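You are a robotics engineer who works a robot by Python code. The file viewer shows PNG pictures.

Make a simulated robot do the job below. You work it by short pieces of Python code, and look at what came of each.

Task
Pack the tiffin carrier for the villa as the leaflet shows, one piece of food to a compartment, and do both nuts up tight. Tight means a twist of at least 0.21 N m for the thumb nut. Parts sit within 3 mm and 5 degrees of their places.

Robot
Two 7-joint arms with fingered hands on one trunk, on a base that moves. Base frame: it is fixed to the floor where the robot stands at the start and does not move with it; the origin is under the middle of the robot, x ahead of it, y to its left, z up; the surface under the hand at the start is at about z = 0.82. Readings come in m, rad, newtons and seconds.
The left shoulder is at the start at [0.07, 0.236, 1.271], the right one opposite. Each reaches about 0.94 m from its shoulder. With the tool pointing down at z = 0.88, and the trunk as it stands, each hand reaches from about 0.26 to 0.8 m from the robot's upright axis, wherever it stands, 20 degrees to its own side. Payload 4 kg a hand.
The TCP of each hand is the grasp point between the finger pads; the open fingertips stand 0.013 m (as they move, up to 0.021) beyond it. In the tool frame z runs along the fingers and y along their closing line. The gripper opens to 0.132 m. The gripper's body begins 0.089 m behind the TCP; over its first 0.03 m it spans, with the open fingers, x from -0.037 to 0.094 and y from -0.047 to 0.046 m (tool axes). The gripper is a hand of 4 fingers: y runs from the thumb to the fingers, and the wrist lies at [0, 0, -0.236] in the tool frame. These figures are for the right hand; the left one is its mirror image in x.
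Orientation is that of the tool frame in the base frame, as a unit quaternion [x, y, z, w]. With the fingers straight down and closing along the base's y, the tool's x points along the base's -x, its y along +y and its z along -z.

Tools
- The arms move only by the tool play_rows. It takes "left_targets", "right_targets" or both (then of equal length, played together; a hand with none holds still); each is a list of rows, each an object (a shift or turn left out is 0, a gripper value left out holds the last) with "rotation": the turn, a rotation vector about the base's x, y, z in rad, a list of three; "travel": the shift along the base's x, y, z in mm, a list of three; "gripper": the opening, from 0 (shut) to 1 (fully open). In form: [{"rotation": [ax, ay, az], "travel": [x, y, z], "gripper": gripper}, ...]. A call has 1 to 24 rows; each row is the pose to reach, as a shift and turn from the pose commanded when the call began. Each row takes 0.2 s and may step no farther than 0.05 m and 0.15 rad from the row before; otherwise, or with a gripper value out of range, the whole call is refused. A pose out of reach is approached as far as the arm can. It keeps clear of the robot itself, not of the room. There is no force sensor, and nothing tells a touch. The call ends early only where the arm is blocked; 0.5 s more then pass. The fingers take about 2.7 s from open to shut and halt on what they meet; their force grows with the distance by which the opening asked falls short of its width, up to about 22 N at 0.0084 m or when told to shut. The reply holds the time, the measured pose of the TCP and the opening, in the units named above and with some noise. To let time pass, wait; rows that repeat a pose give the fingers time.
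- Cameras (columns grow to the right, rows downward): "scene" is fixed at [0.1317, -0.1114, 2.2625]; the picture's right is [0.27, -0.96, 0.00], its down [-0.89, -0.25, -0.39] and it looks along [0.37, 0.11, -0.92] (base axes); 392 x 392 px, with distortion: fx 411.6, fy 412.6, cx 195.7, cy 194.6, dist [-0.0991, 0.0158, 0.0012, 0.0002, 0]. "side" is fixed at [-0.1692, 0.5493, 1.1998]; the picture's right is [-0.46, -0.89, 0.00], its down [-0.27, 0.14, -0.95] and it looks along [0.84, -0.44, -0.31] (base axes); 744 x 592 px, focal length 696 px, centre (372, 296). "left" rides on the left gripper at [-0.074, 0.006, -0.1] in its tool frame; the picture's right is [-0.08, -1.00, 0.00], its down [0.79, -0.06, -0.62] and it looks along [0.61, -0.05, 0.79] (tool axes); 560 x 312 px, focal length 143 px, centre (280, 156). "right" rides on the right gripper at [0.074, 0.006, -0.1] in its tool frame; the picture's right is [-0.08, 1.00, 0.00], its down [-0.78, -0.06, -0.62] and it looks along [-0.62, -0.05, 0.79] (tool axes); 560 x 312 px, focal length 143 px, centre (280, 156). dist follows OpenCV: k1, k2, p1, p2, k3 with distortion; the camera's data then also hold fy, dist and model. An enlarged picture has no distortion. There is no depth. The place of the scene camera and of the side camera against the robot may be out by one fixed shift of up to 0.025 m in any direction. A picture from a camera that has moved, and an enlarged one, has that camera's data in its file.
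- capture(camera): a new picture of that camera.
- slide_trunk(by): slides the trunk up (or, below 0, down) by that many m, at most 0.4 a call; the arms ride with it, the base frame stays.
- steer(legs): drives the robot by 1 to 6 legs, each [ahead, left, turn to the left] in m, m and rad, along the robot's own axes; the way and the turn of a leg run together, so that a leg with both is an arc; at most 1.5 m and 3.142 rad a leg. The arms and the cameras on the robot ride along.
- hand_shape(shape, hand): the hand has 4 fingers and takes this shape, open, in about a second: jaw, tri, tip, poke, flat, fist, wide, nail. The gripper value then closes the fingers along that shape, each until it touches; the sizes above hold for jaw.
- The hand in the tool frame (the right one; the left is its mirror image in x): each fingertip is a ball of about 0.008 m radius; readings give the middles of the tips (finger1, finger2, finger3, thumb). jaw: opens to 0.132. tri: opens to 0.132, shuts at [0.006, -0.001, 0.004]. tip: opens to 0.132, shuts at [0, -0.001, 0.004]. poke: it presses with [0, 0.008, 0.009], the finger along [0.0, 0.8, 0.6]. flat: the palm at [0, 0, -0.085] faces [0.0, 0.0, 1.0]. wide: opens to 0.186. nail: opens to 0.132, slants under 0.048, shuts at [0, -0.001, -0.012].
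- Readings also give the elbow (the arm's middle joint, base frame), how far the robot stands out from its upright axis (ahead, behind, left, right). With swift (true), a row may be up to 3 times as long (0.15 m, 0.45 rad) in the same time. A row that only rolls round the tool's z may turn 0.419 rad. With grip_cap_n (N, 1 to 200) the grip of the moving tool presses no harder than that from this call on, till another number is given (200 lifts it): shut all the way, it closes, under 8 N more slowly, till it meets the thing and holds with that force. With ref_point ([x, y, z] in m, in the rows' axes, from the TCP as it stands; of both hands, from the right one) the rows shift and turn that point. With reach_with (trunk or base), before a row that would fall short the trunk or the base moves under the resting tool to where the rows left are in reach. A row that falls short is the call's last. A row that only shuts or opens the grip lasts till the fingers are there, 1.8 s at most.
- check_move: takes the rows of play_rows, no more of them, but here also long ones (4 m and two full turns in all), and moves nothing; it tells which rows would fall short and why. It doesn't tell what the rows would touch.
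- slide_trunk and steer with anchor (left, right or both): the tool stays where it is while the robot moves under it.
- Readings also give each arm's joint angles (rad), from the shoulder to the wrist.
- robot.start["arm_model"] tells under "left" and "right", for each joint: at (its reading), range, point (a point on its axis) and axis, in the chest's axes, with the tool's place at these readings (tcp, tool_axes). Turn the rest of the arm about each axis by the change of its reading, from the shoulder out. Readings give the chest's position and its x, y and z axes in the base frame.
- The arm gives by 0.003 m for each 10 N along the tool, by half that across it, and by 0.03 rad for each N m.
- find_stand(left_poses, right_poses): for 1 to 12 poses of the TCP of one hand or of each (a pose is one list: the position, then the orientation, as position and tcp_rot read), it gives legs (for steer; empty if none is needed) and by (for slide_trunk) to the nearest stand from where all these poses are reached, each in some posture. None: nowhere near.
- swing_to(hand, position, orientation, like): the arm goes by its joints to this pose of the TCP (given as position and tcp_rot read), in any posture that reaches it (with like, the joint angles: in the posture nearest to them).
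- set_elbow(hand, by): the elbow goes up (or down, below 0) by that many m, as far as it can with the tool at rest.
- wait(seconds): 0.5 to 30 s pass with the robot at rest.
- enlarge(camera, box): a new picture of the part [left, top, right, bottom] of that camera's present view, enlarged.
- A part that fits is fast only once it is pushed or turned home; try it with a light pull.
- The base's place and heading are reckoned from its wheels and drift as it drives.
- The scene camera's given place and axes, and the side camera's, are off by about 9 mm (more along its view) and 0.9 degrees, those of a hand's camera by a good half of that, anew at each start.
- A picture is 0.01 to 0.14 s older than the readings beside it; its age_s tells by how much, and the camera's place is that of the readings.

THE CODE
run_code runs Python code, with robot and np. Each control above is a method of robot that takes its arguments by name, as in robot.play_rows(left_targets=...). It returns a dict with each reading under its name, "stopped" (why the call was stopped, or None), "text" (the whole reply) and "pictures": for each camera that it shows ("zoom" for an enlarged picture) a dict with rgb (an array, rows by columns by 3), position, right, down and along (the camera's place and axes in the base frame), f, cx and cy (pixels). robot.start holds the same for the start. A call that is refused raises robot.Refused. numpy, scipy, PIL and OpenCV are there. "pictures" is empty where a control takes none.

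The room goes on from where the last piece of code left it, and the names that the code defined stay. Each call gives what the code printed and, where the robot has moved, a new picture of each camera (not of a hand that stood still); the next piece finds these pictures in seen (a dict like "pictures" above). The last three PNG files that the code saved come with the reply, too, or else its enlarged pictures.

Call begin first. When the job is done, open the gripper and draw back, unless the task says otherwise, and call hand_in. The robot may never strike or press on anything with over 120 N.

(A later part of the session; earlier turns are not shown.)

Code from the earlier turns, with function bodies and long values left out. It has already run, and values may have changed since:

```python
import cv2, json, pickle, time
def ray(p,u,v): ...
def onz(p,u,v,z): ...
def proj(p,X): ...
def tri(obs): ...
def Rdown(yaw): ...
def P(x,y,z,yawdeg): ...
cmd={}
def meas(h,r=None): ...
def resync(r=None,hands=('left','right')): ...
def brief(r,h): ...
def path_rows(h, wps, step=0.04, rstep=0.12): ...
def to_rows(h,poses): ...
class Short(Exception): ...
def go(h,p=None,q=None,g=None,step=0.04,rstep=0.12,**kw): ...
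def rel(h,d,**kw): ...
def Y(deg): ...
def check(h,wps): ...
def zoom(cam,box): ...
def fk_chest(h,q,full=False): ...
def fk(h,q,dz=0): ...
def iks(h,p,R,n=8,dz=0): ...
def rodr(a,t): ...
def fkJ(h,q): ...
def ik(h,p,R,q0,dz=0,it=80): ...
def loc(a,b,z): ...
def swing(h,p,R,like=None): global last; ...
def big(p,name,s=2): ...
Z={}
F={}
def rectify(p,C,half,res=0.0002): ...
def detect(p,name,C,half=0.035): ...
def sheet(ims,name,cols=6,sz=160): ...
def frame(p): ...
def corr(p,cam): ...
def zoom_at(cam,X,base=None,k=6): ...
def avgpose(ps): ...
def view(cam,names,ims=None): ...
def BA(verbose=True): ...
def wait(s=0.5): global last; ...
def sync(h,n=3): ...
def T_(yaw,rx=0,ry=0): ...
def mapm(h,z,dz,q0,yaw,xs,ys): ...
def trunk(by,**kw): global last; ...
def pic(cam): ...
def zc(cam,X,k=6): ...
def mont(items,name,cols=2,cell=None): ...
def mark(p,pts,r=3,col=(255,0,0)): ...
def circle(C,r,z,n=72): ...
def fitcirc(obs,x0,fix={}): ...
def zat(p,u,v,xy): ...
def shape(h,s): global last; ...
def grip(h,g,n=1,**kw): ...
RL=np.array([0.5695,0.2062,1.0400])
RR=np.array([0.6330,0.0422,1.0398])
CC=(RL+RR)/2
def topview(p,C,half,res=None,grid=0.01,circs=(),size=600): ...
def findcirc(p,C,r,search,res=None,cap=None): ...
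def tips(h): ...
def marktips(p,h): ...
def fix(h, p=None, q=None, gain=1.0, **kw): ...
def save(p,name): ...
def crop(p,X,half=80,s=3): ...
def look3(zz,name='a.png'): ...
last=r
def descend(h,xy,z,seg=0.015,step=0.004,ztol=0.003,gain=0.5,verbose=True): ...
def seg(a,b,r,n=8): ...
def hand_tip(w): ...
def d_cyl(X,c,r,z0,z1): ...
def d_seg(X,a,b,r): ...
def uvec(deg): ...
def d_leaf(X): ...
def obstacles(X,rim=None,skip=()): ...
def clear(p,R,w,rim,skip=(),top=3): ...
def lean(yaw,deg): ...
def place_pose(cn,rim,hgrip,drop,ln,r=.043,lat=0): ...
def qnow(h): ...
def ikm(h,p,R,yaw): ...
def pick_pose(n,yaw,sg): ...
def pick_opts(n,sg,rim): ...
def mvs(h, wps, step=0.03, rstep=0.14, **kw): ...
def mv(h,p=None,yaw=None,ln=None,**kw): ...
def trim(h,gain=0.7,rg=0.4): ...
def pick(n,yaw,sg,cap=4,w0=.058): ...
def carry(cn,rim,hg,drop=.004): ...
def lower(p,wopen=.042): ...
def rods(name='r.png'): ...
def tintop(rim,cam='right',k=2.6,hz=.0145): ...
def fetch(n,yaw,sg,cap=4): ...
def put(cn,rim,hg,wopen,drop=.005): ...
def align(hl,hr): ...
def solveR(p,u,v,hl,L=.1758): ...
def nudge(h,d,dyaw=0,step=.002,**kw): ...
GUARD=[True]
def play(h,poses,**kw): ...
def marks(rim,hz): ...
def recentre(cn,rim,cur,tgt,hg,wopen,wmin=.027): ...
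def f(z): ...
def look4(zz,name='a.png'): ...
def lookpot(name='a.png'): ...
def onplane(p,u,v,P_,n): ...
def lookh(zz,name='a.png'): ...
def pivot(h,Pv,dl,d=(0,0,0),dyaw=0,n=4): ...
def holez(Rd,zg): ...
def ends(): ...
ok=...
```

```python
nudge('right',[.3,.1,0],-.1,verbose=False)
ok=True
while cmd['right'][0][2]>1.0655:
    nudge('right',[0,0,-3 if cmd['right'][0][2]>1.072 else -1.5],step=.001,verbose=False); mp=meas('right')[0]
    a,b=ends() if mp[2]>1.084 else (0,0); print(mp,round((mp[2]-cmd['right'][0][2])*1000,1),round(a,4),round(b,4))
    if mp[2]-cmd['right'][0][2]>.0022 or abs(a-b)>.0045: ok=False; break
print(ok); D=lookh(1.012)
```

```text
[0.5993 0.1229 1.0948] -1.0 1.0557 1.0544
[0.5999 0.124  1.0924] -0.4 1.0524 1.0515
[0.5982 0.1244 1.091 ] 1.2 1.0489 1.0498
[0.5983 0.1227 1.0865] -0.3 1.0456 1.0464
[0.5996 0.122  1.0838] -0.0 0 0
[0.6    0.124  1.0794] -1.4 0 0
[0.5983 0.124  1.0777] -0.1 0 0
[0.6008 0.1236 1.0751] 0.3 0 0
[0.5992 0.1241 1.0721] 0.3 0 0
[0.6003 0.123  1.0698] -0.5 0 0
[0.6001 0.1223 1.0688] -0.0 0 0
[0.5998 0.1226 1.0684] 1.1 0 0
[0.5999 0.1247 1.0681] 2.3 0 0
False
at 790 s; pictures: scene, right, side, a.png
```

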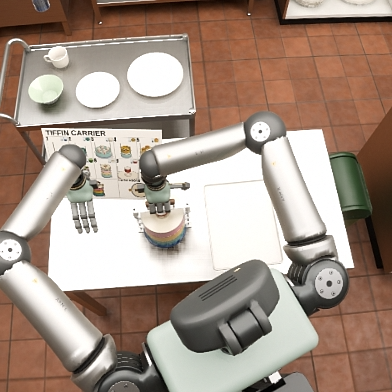

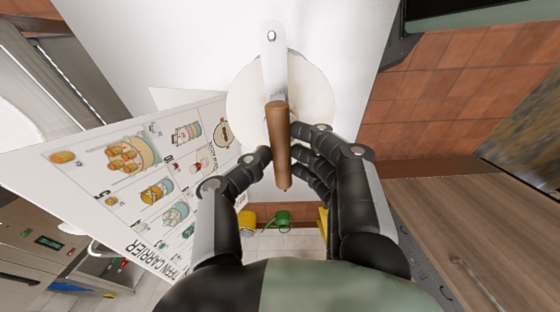

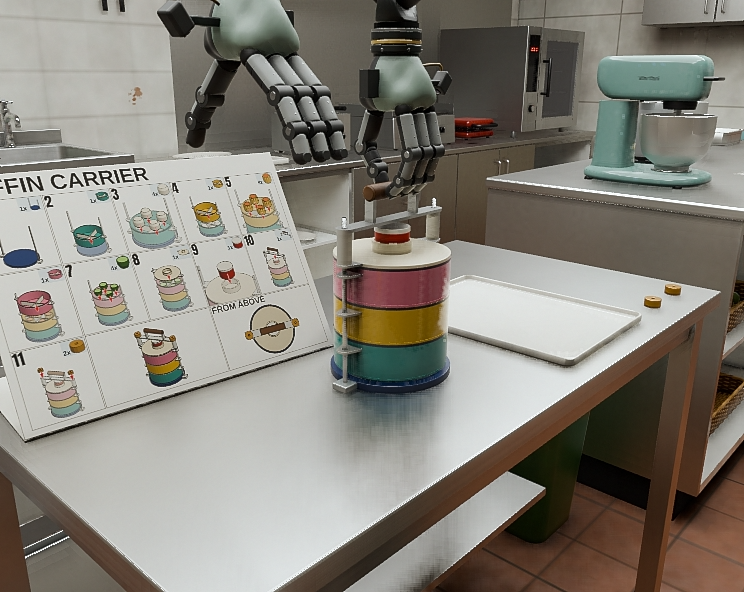

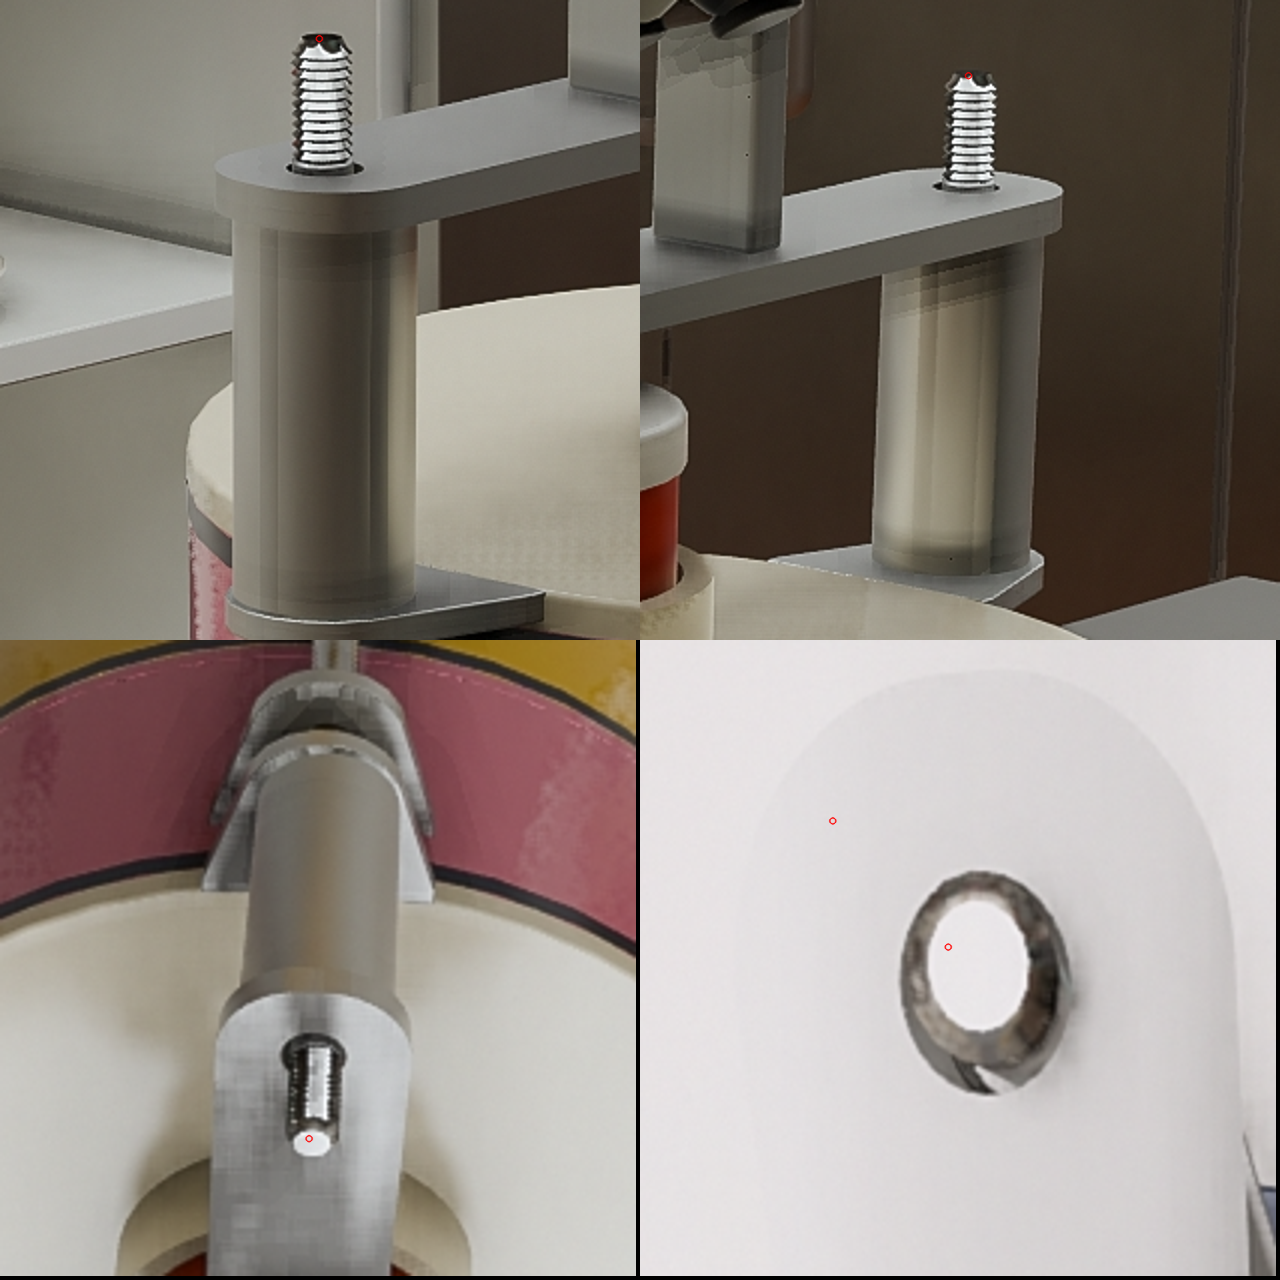

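```python
nudge('right',[0,0,2])
grip('right',.036/.132,2); print(last['right_grip_width'])
mv('right',[CC[0],CC[1],1.13],111,0,step=.015)
hs=zc('side',[CC[0],CC[1],1.04],4.5); Z['hs']=hs; save(hs,'b.png')
mv('right',[.72,-.05,1.10],80)
trunk(0.06)
shape('right','tip'); grip('right',.046/.132)
for n in('N1','N2'):
    print(n,[(yw,ikm('right',[*F[n][:2],.834],Y(yw),yw)[0],ikm('right',[*F[n][:2],.9],Y(yw),yw)[0]) for yw in(0,40,80,120,160)])
mvs('right',[([.74,-.15,1.0],60,None),([.72,-.33,.92],30,None),([*F['N1'][:2],.885],20,None)])
p=zc('right',F['N1'],4); Z['n1']=p
mont([topview(p,F['N1'],.02,size=480,grid=.005,circs=[(F['N1'],.013)]),crop(zc('side',F['N1']),F['N1']-[0,0,.007],80,3)],'a.png')
```

```text
t=790.0 right p=[0.6    0.1246 1.0684] rpy=[  0.03   0.16 111.19] w=0.0165 q=[ 1.957  0.18  -2.103  1.651 -1.084  0.34   0.244] stop=None err mm [0.3 1.1 0.6]
0.0351
t=793.0 right p=[0.6001 0.1231 1.1307] rpy=[ -0.06   0.09 111.19] w=0.035 q=[ 2.058  0.201 -2.042  1.66  -1.164  0.438  0.229] stop=None err mm [-1.2 -1.1  0.7]
t=795.8 right p=[ 0.7202 -0.0496  1.0985] rpy=[ 0.25 -0.06 80.02] w=0.035 q=[ 2.094  0.74  -2.178  1.937 -1.213  0.269  0.466] stop=None err mm [ 0.2  0.4 -1.5]
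chest [0.1861, -0.2012, 1.439] None
N1 [(0, np.float64(0.51), np.float64(0.38)), (40, np.float64(0.51), np.float64(0.38)), (80, np.float64(0.51), np.float64(0.38)), (120, np.float64(0.51), np.float64(0.38)), (160, np.float64(0.51), np.float64(0.38))]
N2 [(0, np.float64(0.48), np.float64(0.4)), (40, np.float64(0.48), np.float64(0.4)), (80, np.float64(0.48), np.float64(0.4)), (120, np.float64(0.48), np.float64(0.4)), (160, np.float64(0.48), np.float64(0.4))]
t=805.3 right p=[ 0.6268 -0.4061  0.8837] rpy=[-0.36 -0.05 20.39] w=0.0464 q=[ 1.203  1.614 -2.264  2.098 -0.572 -0.445  0.613] stop=None err mm [-0.6  0.4 -1.3]
at 805 s; pictures: scene, right, left, side, b.png, a.png
```

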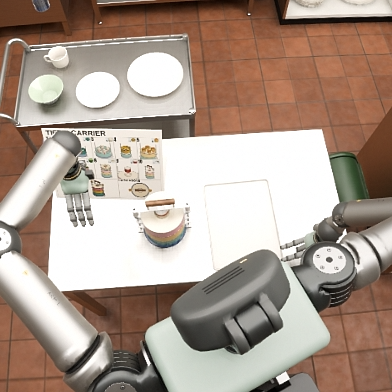

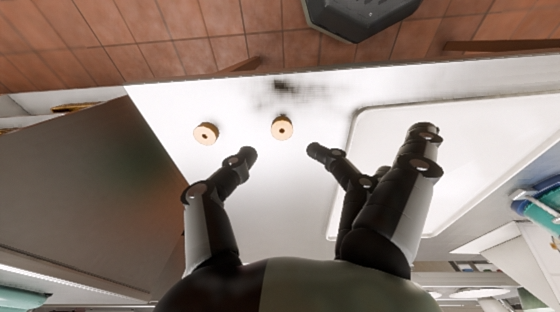

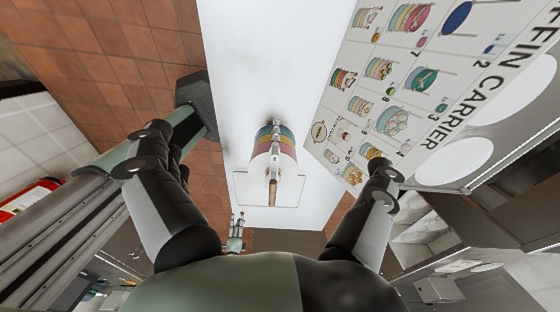

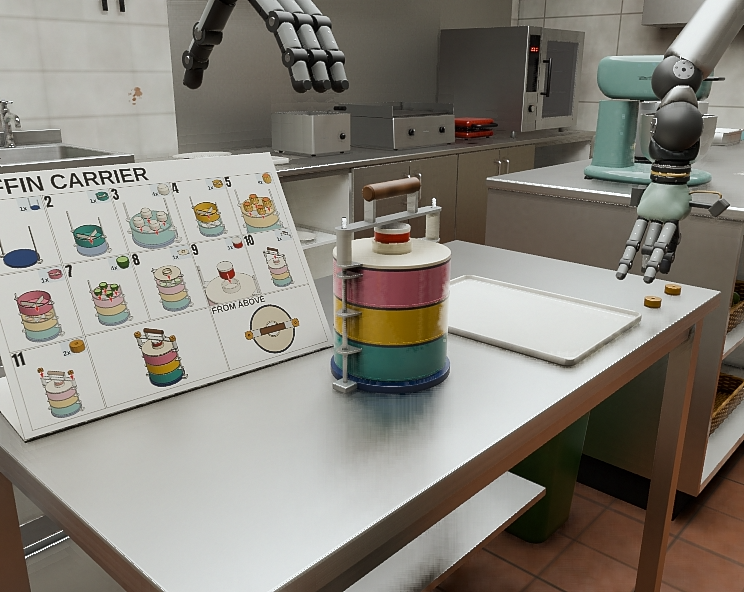

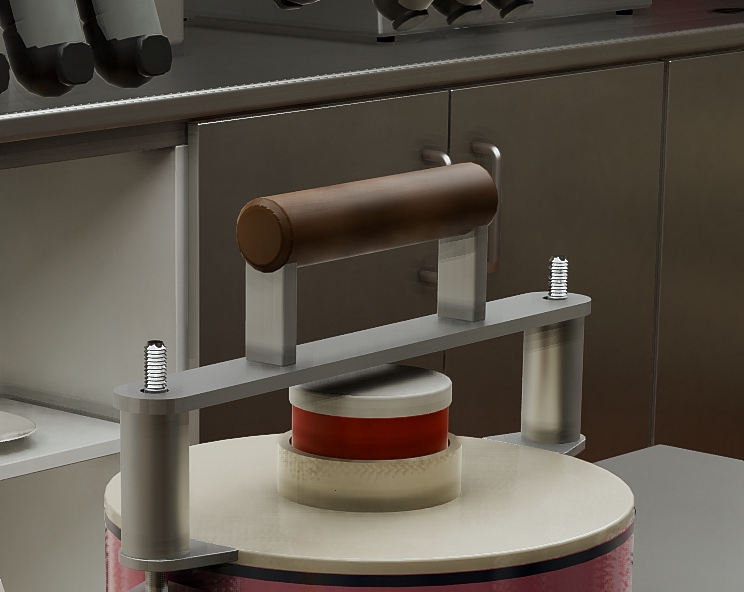

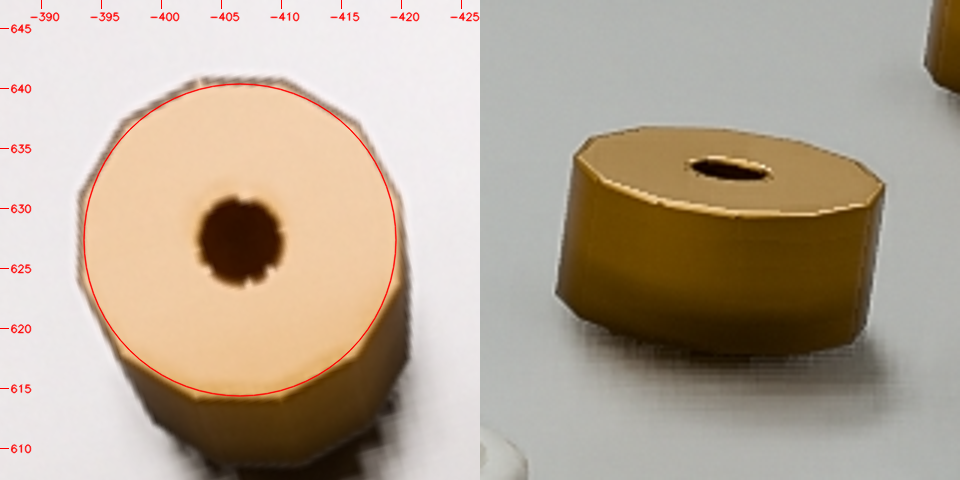

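```python
def picknut(n,yaw,cap=6):
    h='right'; R=Y(yaw); p=np.r_[F[n][:2],.8352]-R.apply([0,-.0013,0])
    grip(h,.042/.132)
    mv(h,p+[0,0,.04],yaw,0,verbose=False)
    trim(h); mv(h,p+[0,0,.016],step=.01,verbose=False)
    trim(h,.6); mv(h,p+[0,0,.005],step=.005,verbose=False); wait(.5)
    trim(h,.5); mv(h,p,step=.002); wait(.5)
    a=crop(zc('side',F[n]),F[n],120,2); b=zc('right',F[n],4)
    grip(h,.1,4,grip_cap_n=cap); print(last['right_grip_width'],last['right_fingertips'])
    c_=zc('right',F[n],4)
    rel(h,[0,0,.03],step=.006); print(last['right_grip_width'],last['right_fingertips'])
    d=crop(zc('side',F[n]+[0,0,.03]),F[n]+[0,0,.03],120,2); e=zc('right',F[n]+[0,0,.03],4)
    mont([a,d],'a.png'); mont([b,c_,e],'b.png',3)
picknut('N1',59)
```

```text
t=811.1 right p=[ 0.6248 -0.4052  0.8366] rpy=[-0.1   0.06 59.18] w=0.0426 q=[ 1.045  1.475 -2.244  1.979 -0.41  -0.431 -0.056] stop=None err mm [-1.4  0.6  1.4]
0.0243 [[0.0236, 0.0901, -0.0023], [0.0, 0.0184, 0.0046], [-0.0239, 0.0842, 0.0018], [0.0, -0.0209, 0.0027]]
t=814.9 right p=[ 0.6264 -0.4046  0.8655] rpy=[-0.1   0.06 59.18] w=0.0243 q=[ 1.086  1.569 -2.194  2.063 -0.513 -0.443 -0.063] stop=None err mm [0.2 1.2 0.3]
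0.0243 [[0.0236, 0.0901, -0.0023], [0.0, 0.0184, 0.0046], [-0.0239, 0.0842, 0.0018], [0.0, -0.0209, 0.0027]]
at 815 s; pictures: scene, right, side, a.png, b.png
```

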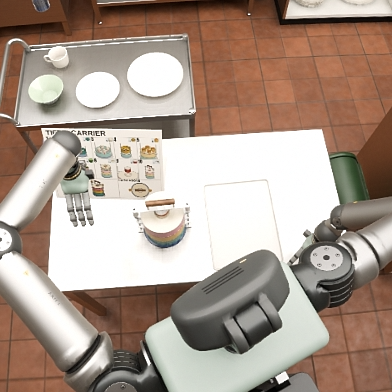

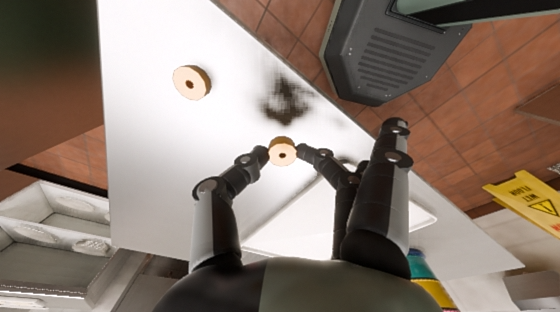

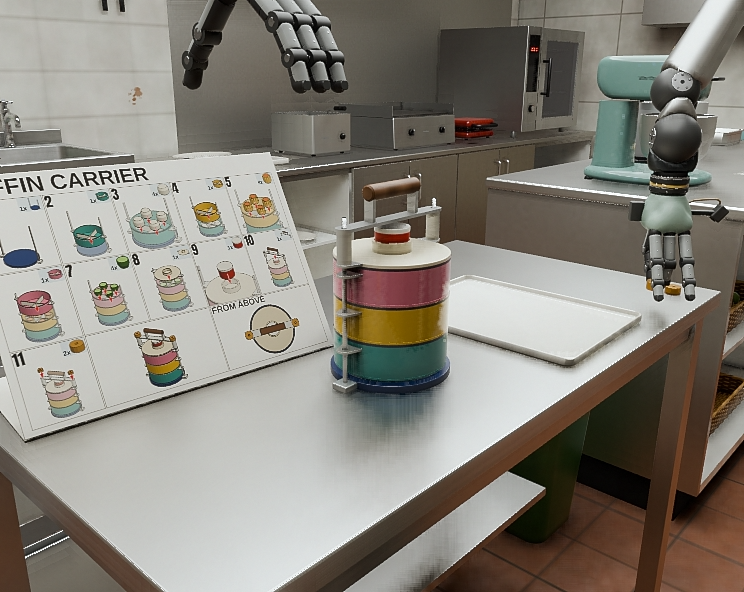

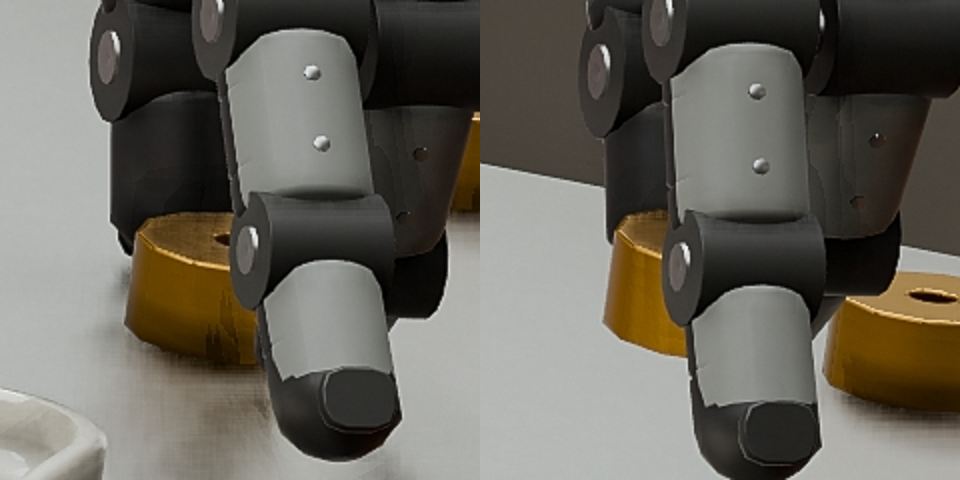

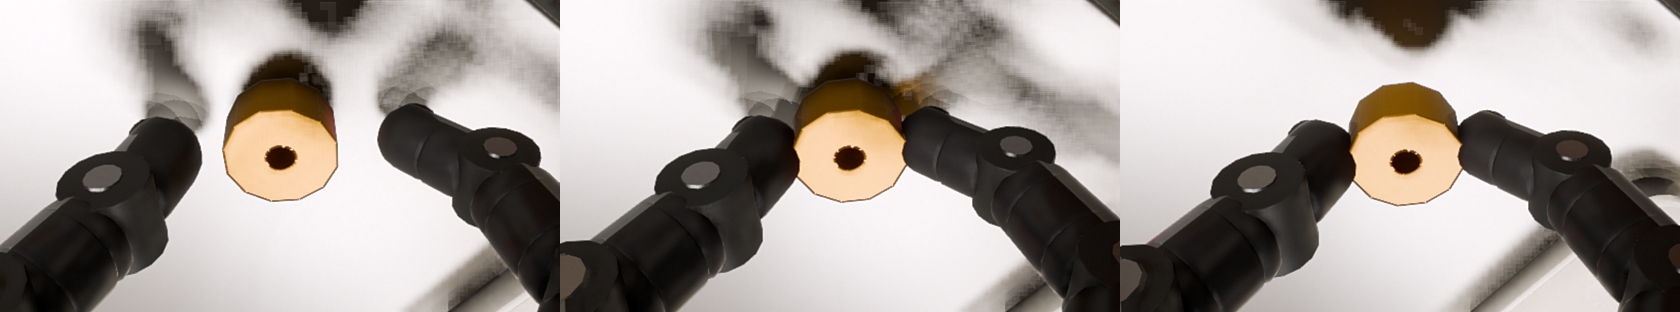

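```python
print(last['text'])
s=robot.capture(camera='side')['pictures']['side']; sc=robot.capture(camera='scene')['pictures']['scene']
mont([s,sc],'a.png')
p=meas('right')[0]
mont([crop(zc('side',p),p,120,2), zc('right',p,4), zc('left',RL,4)],'b.png',3)
```

```text
time: 814.9
left_position: [0.5225, 0.3264, 1.1811]
left_tcp_rot: [0.825, -0.564, -0.004, -0.001]
left_grip_width: 0.1703
left_shape: wide
left_fingertips: [[-0.0228, 0.0917, -0.0062], [-0.0001, 0.0929, -0.0068], [0.0226, 0.0936, -0.0075], [0.0005, -0.0942, -0.0085]]
left_joint angles: [2.037, 0.349, -2.204, 1.442, -1.173, 0.485, -0.883]
left_elbow: [0.2403, 0.2961, 1.5706]
right_position: [0.6264, -0.4046, 0.8655]
right_tcp_rot: [-0.494, 0.87, -0.001, 0.0]
right_grip_width: 0.0243
right_shape: tip
right_fingertips: [[0.0236, 0.0901, -0.0023], [0.0, 0.0184, 0.0046], [-0.0239, 0.0842, 0.0018], [0.0, -0.0209, 0.0027]]
right_joint angles: [1.086, 1.569, -2.194, 2.063, -0.513, -0.443, -0.063]
right_elbow: [0.6354, -0.5797, 1.4091]
right joints allow a turn about the tool's z of: [2.967, -2.793]
trunk travel left (down, up): [-0.918, 0.022]
robot x, y, heading: [0.1782, -0.2027, 0.736]
stands out: [0.713, 0.288, 0.412, 0.653]
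chest position: [0.1858, -0.203, 1.436]
chest axes: [[0.7426, 0.6697, -0.0029], [-0.6697, 0.7426, 0.0014], [0.0031, 0.0009, 1.0]]
at 815 s; pictures: a.png, b.png
```

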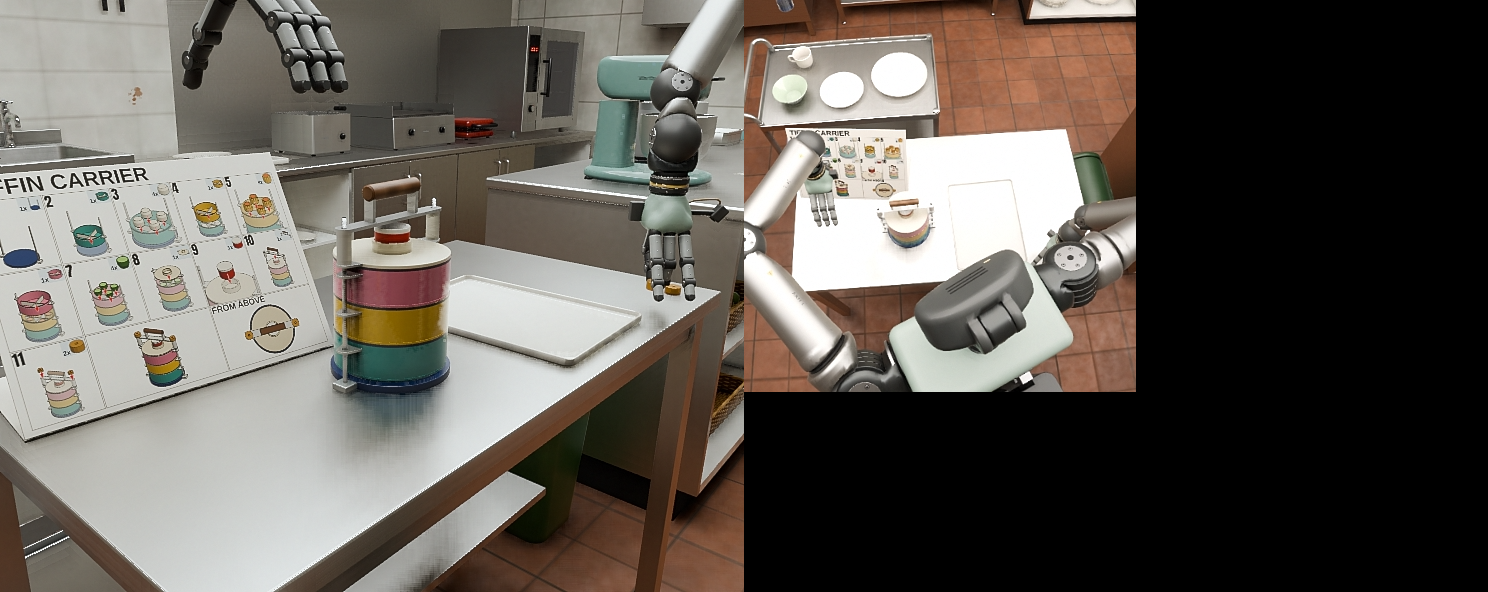

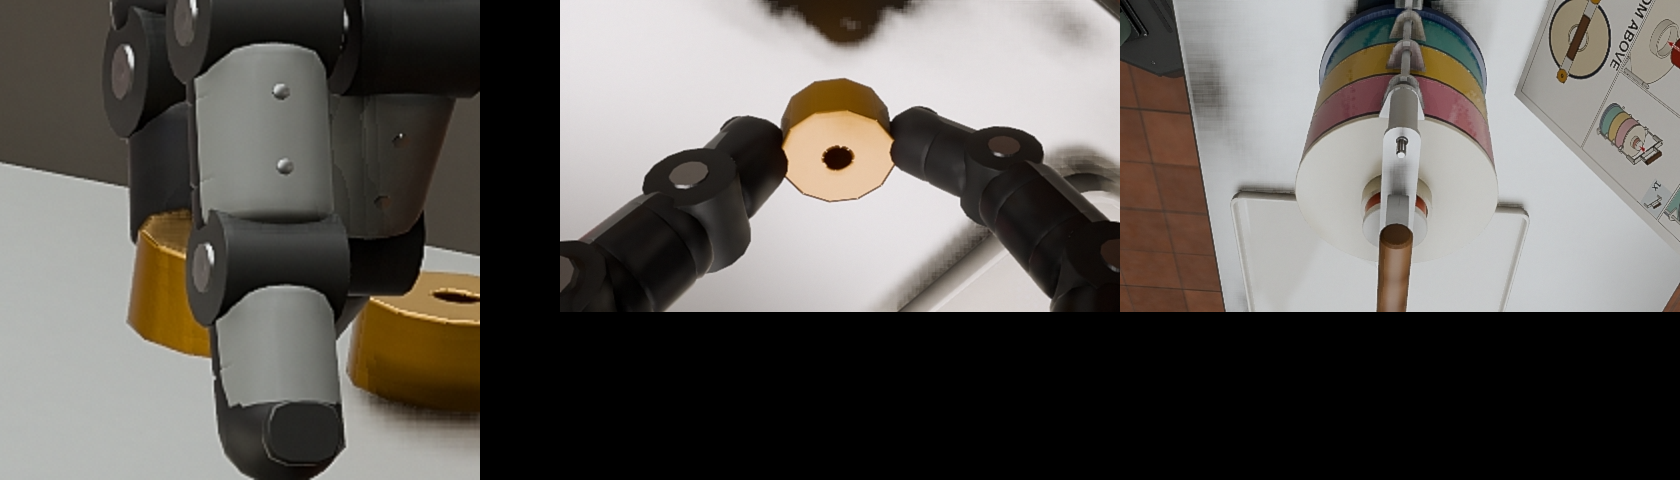

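```python
wps=[([.64,-.39,.92],59),([.72,-.30,.93],70),([.75,-.14,1.0],90),([.72,-.06,1.10],110),([.62,.05,1.125],130),([RL[0],RL[1],1.125],150),([RL[0],RL[1],1.075],166),([RL[0],RL[1],1.05],110),([RL[0],RL[1],1.05],56),([RR[0],RR[1],1.05],166),([RR[0],RR[1],1.05],56)]
for p,y in wps:
    m,q=ikm('right',np.array(p),Y(y),y); print(p,y,m,np.round(q,2))
```

```text
[0.64, -0.39, 0.92] 59 0.34 [ 1.19  1.67 -2.07  2.17 -0.77 -0.42  0.01]
[0.72, -0.3, 0.93] 70 0.51 [ 1.37  1.4  -2.04  1.98 -0.96 -0.28  0.02]
[0.75, -0.14, 1.0] 90 0.35 [ 1.66  0.98 -2.1   1.86 -1.12 -0.08  0.01]
[0.72, -0.06, 1.1] 110 0.3 [ 1.95  0.76 -2.17  1.91 -1.17  0.15 -0.09]
[0.62, 0.05, 1.125] 130 0.37 [ 1.98  0.38 -2.11  1.86 -1.1   0.25 -0.1 ]
[np.float64(0.5695), np.float64(0.2062), 1.125] 150 0.32 [ 1.89 -0.08 -2.1   1.28 -1.12  0.46 -0.5 ]
[np.float64(0.5695), np.float64(0.2062), 1.075] 166 0.31 [ 1.77 -0.09 -2.09  1.23 -1.12  0.36 -0.82]
[np.float64(0.5695), np.float64(0.2062), 1.05] 110 0.31 [ 1.7  -0.09 -2.09  1.19 -1.12  0.31  0.13]
[np.float64(0.5695), np.float64(0.2062), 1.05] 56 0.31 [ 1.7  -0.09 -2.09  1.19 -1.12  0.31  1.08]
[np.float64(0.633), np.float64(0.0422), 1.05] 166 0.37 [ 1.78  0.41 -2.11  1.79 -1.09  0.1  -0.82]
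[np.float64(0.633), np.float64(0.0422), 1.05] 56 0.37 [ 1.78  0.41 -2.11  1.79 -1.09  0.1   1.1 ]
at 815 s; pictures: none, as the robot has not moved
```

```python
h='right'
mvs(h,[([.64,-.39,.92],59,0),([.72,-.30,.93],70,0),([.75,-.14,1.0],90,0),([.72,-.06,1.10],110,0)],step=.025)
print(last['right_grip_width'],last['right_fingertips'])
mvs(h,[([.64,.03,1.125],130,0),([RL[0],RL[1],1.125],150,0),([RL[0],RL[1],1.09],150,0)],step=.02)
print(last['right_grip_width'],last['right_fingertips'],last['right_joint angles'])
p=meas('right')[0]
mont([crop(zc('side',p-[0,0,.025],3),p-[0,0,.025],200,1), zc('right',p,4), zc('left',RL+[0,0,.02],4)],'b.png',3)
```

```text
t=819.8 right p=[ 0.7207 -0.0595  1.1015] rpy=[  0.16  -0.03 109.79] w=0.0236 q=[ 1.824  0.813 -2.004  1.906 -1.281  0.082 -0.115] stop=None err mm [0.7 0.5 1.5]
0.0236 [[0.0233, 0.0876, -0.0011], [0.0, 0.0184, 0.0046], [-0.0239, 0.0842, 0.0018], [0.0, -0.0209, 0.0027]]
t=824.8 right p=[0.5696 0.2074 1.0887] rpy=[ -0.25   0.05 149.73] w=0.0234 q=[ 1.763 -0.052 -2.019  1.265 -1.18   0.309 -0.541] stop=None err mm [ 0.1  1.2 -1.3]
0.0234 [[0.0233, 0.0876, -0.0011], [0.0, 0.0184, 0.0046], [-0.0239, 0.0842, 0.0018], [0.0, -0.0209, 0.0027]] [1.763, -0.052, -2.019, 1.265, -1.18, 0.309, -0.541]
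at 825 s; pictures: scene, right, side, b.png
```

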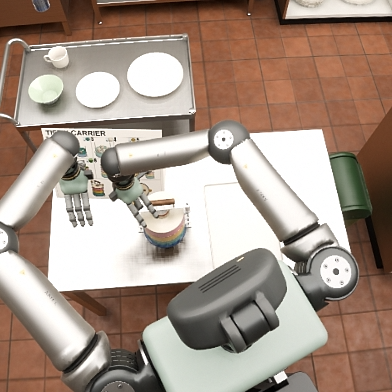

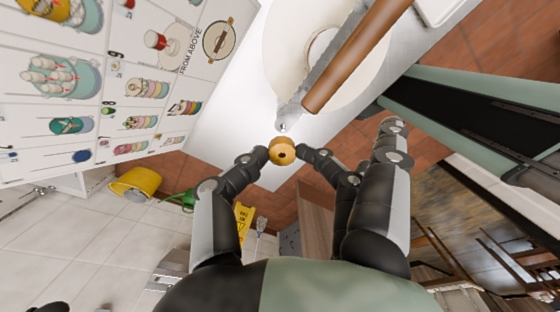

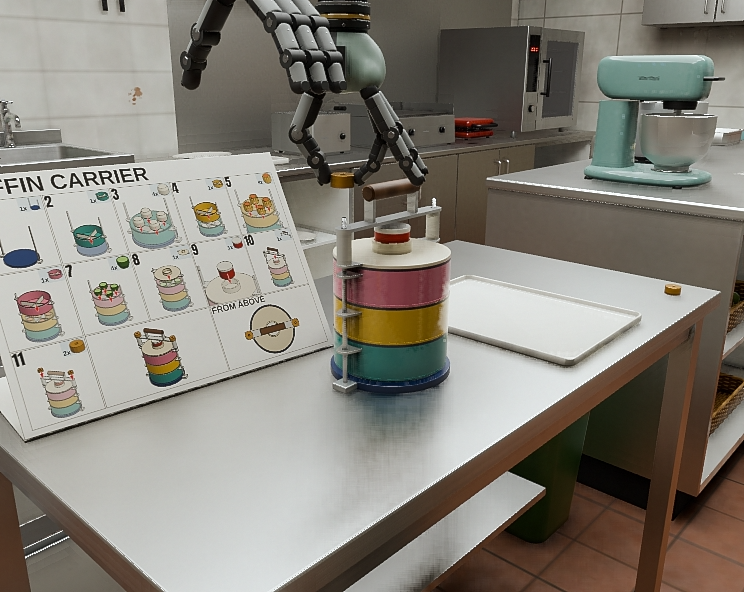

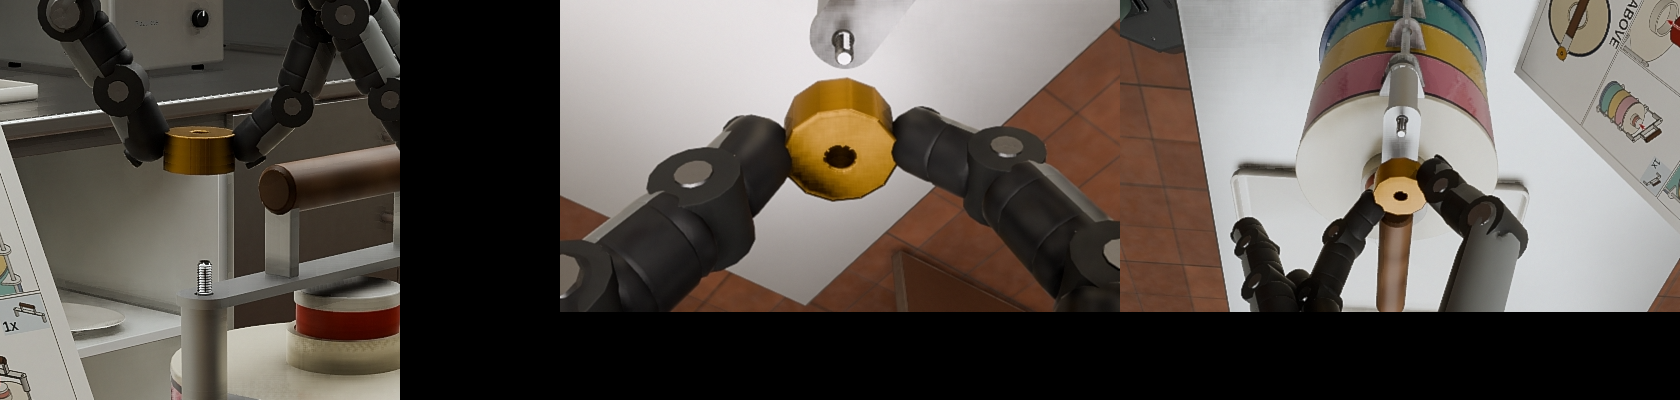

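```python
GUARD[0]=False
NO=np.array([0,-.0013,0])
def tcp_for(rod,z,yaw): return np.r_[rod[:2],z]-Y(yaw).apply(NO)
def axisline(p,im,rod,z0=1.0,z1=1.08,col=(0,255,0)):
    uv=proj(p,np.array([[rod[0],rod[1],z] for z in np.arange(z0,z1,.002)]))
    for u,v in uv: cv2.circle(im,(int(round((u-.5)*16)),int(round((v-.5)*16))),12,col,-1,cv2.LINE_AA,4)
    return im
def lookn(rod,name='a.png',left=True,line=True,z=1.045):
    X=np.r_[rod[:2],z]
    a=crop(zc('side',X),X,100,3); out=[a]
    if left: out.append(crop(zc('left',X),X,75,4))
    out.append(crop(zc('right',X),X,100,3))
    ims=[axisline(p,np.asarray(p['rgb']).astype('uint8').copy(),rod) if line else p['rgb'] for p in out]
    mont(ims,name,3); return out
mv(h,tcp_for(RL,1.061,150),150,0,step=.006); wait(.5); print(brief(last,h))
V=lookn(RL)
```

```text
t=826.3 right p=[0.5705 0.2068 1.0602] rpy=[ -0.22  -0.06 149.73] w=0.0234 q=[ 1.723 -0.068 -2.066  1.244 -1.129  0.293 -0.534] stop=None err mm [ 1.7  1.7 -0.8]
t=826.8 right p=[0.5705 0.2068 1.0605] rpy=[ -0.22  -0.06 149.73] w=0.0234 q=[ 1.723 -0.068 -2.066  1.244 -1.129  0.293 -0.534] stop=None
at 827 s; pictures: scene, right, side, a.png
```

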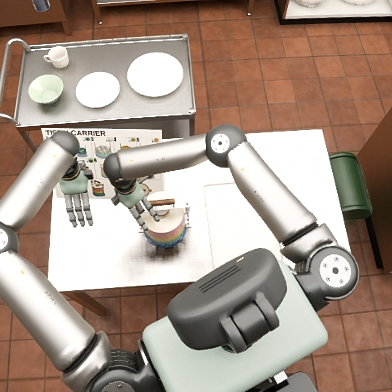

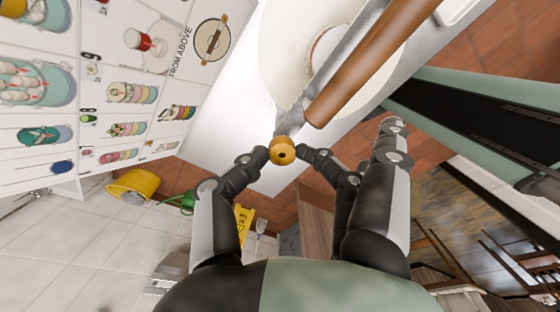

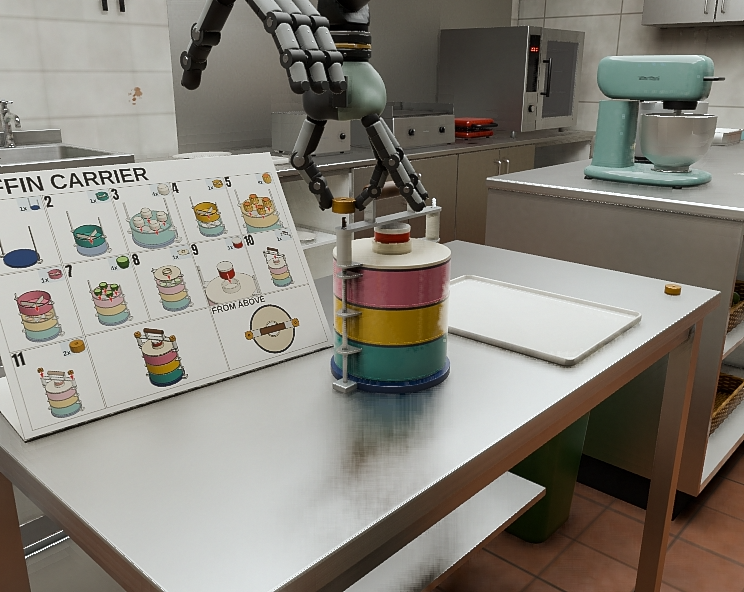

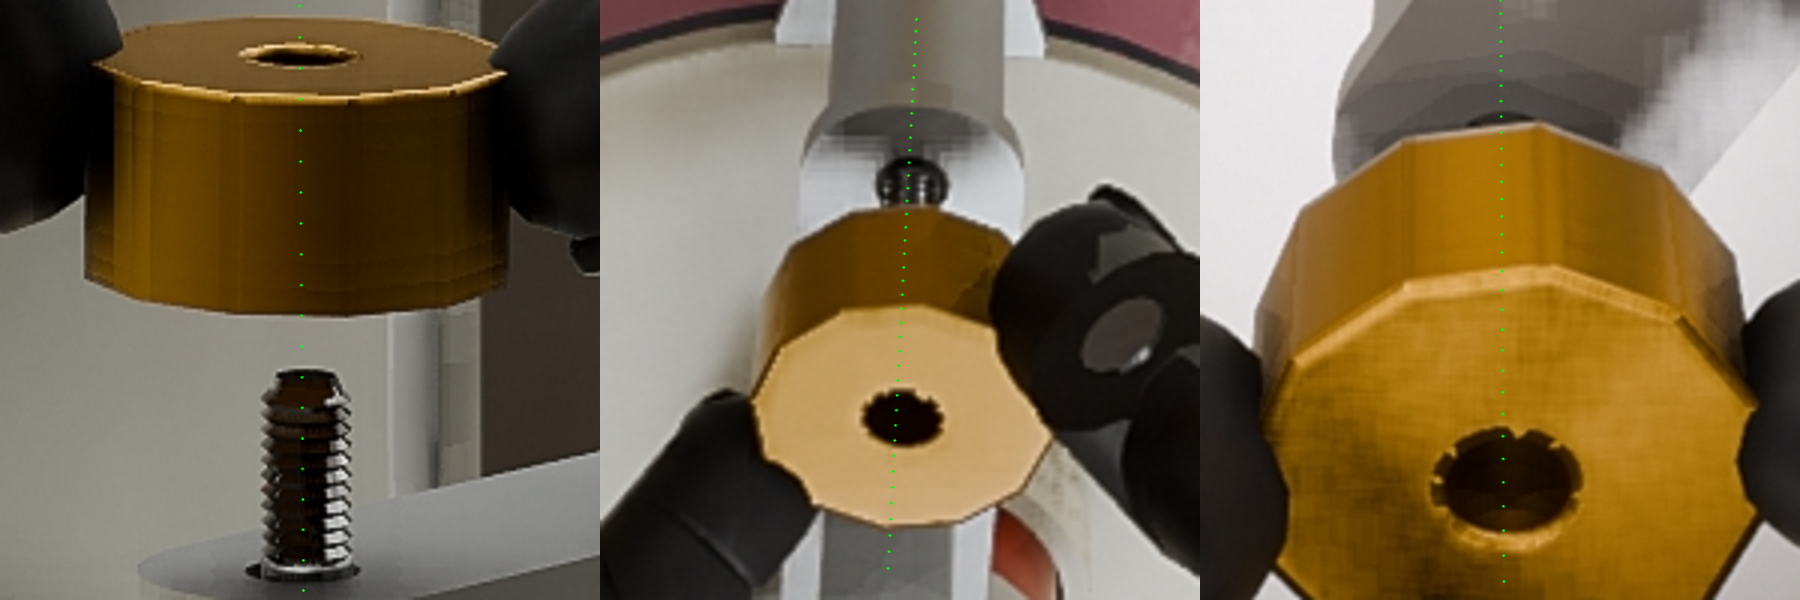

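```python
def d_grip(X):
    u=uvec(111.17); u=np.r_[u[:2],0]; c=np.r_[CC[:2],1.0634]; L=np.linalg.norm(RL[:2]-RR[:2])/2-.041
    d=X-c; t=d@u; r=np.linalg.norm(d-np.outer(t,u),axis=1)
    a=np.abs(t)-L; b=r-.010
    return np.hypot(np.maximum(a,0),np.maximum(b,0))+np.minimum(np.maximum(a,b),0)
def hand_now(w,idle=(.0845,.001)):
    act,S_=hand_tip(w); ex=[]
    for x in(-.0235,.0235): ex+=seg([x,idle[0],idle[1]],[x,.079,-.021],.009,5)+seg([x,.079,-.021],[x,.06,-.053],.0095,6)
    return act,np.vstack([S_,np.array(ex)])
for z in (1.061,1.05,1.043):
    for w in (.0235,.033):
        row=[]
        for y in (185,175,166,160,150,60,56,50,40,30,21):
            act,S_=hand_now(w); p=tcp_for(RL,z,y)
            row.append((y,round(1000*(d_grip(p+Y(y).apply(act[:,:3]))-act[:,3]).min()),round(1000*(d_grip(p+Y(y).apply(S_[:,:3]))-S_[:,3]).min())))
        print(z,w,row)
OFF=np.array([-.0002,-.0004,0])
ims=[]
for y in (163,110,62):
    mvs(h,[(tcp_for(RL,1.061,y)+OFF,y,0)],rstep=.14); wait(.5)
    V=lookn(RL,'t.png'); ims+= [axisline(p,np.asarray(p['rgb']).astype('uint8').copy(),RL) for p in V[:2]]
mont([ims[0],ims[2],ims[4],ims[1],ims[3],ims[5]],'a.png',3)
```

```text
1.061 0.0235 [(185, -5, -17), (175, 1, -3), (166, 7, 10), (160, 11, 19), (150, 18, 32), (60, 11, 74), (56, 9, 74), (50, 6, 74), (40, 2, 75), (30, -1, 75), (21, -1, 75)]
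1.061 0.033 [(185, -5, -17), (175, 2, -3), (166, 8, 10), (160, 12, 19), (150, 18, 32), (60, 11, 74), (56, 8, 74), (50, 5, 74), (40, 0, 75), (30, -3, 75), (21, -4, 75)]
1.05 0.0235 [(185, -7, -17), (175, 0, -4), (166, 7, 9), (160, 11, 16), (150, 18, 27), (60, 8, 63), (56, 6, 63), (50, 3, 63), (40, -2, 64), (30, -6, 64), (21, -7, 64)]
1.05 0.033 [(185, -7, -17), (175, 0, -4), (166, 7, 9), (160, 11, 16), (150, 18, 27), (60, 8, 63), (56, 5, 63), (50, 2, 63), (40, -4, 64), (30, -8, 64), (21, -8, 64)]
1.043 0.0235 [(185, -7, -19), (175, 0, -5), (166, 7, 6), (160, 11, 14), (150, 18, 24), (60, 8, 56), (56, 5, 56), (50, 1, 56), (40, -5, 57), (30, -8, 57), (21, -10, 57)]
1.043 0.033 [(185, -6, -19), (175, 1, -5), (166, 7, 6), (160, 12, 14), (150, 19, 24), (60, 7, 56), (56, 5, 56), (50, 1, 56), (40, -5, 57), (30, -11, 57), (21, -11, 57)]
t=827.6 right p=[0.5679 0.2049 1.0603] rpy=[  0.13  -0.1  163.09] w=0.0234 q=[ 1.745 -0.08  -2.108  1.255 -1.089  0.328 -0.744] stop=None err mm [-1.   0.3 -0.7]
t=829.8 right p=[0.568  0.2054 1.0601] rpy=[ -0.19  -0.13 109.7 ] w=0.0234 q=[ 1.637 -0.037 -1.918  1.206 -1.26   0.178  0.079] stop=None err mm [-0.1  0.  -0.9]
t=832.1 right p=[0.5681 0.2078 1.0591] rpy=[ 0.02  0.26 62.01] w=0.0234 q=[ 1.648 -0.056 -1.948  1.189 -1.243  0.208  0.916] stop=None err mm [-0.1  1.4 -1.9]
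at 833 s; pictures: scene, right, side, t.png, a.png
```

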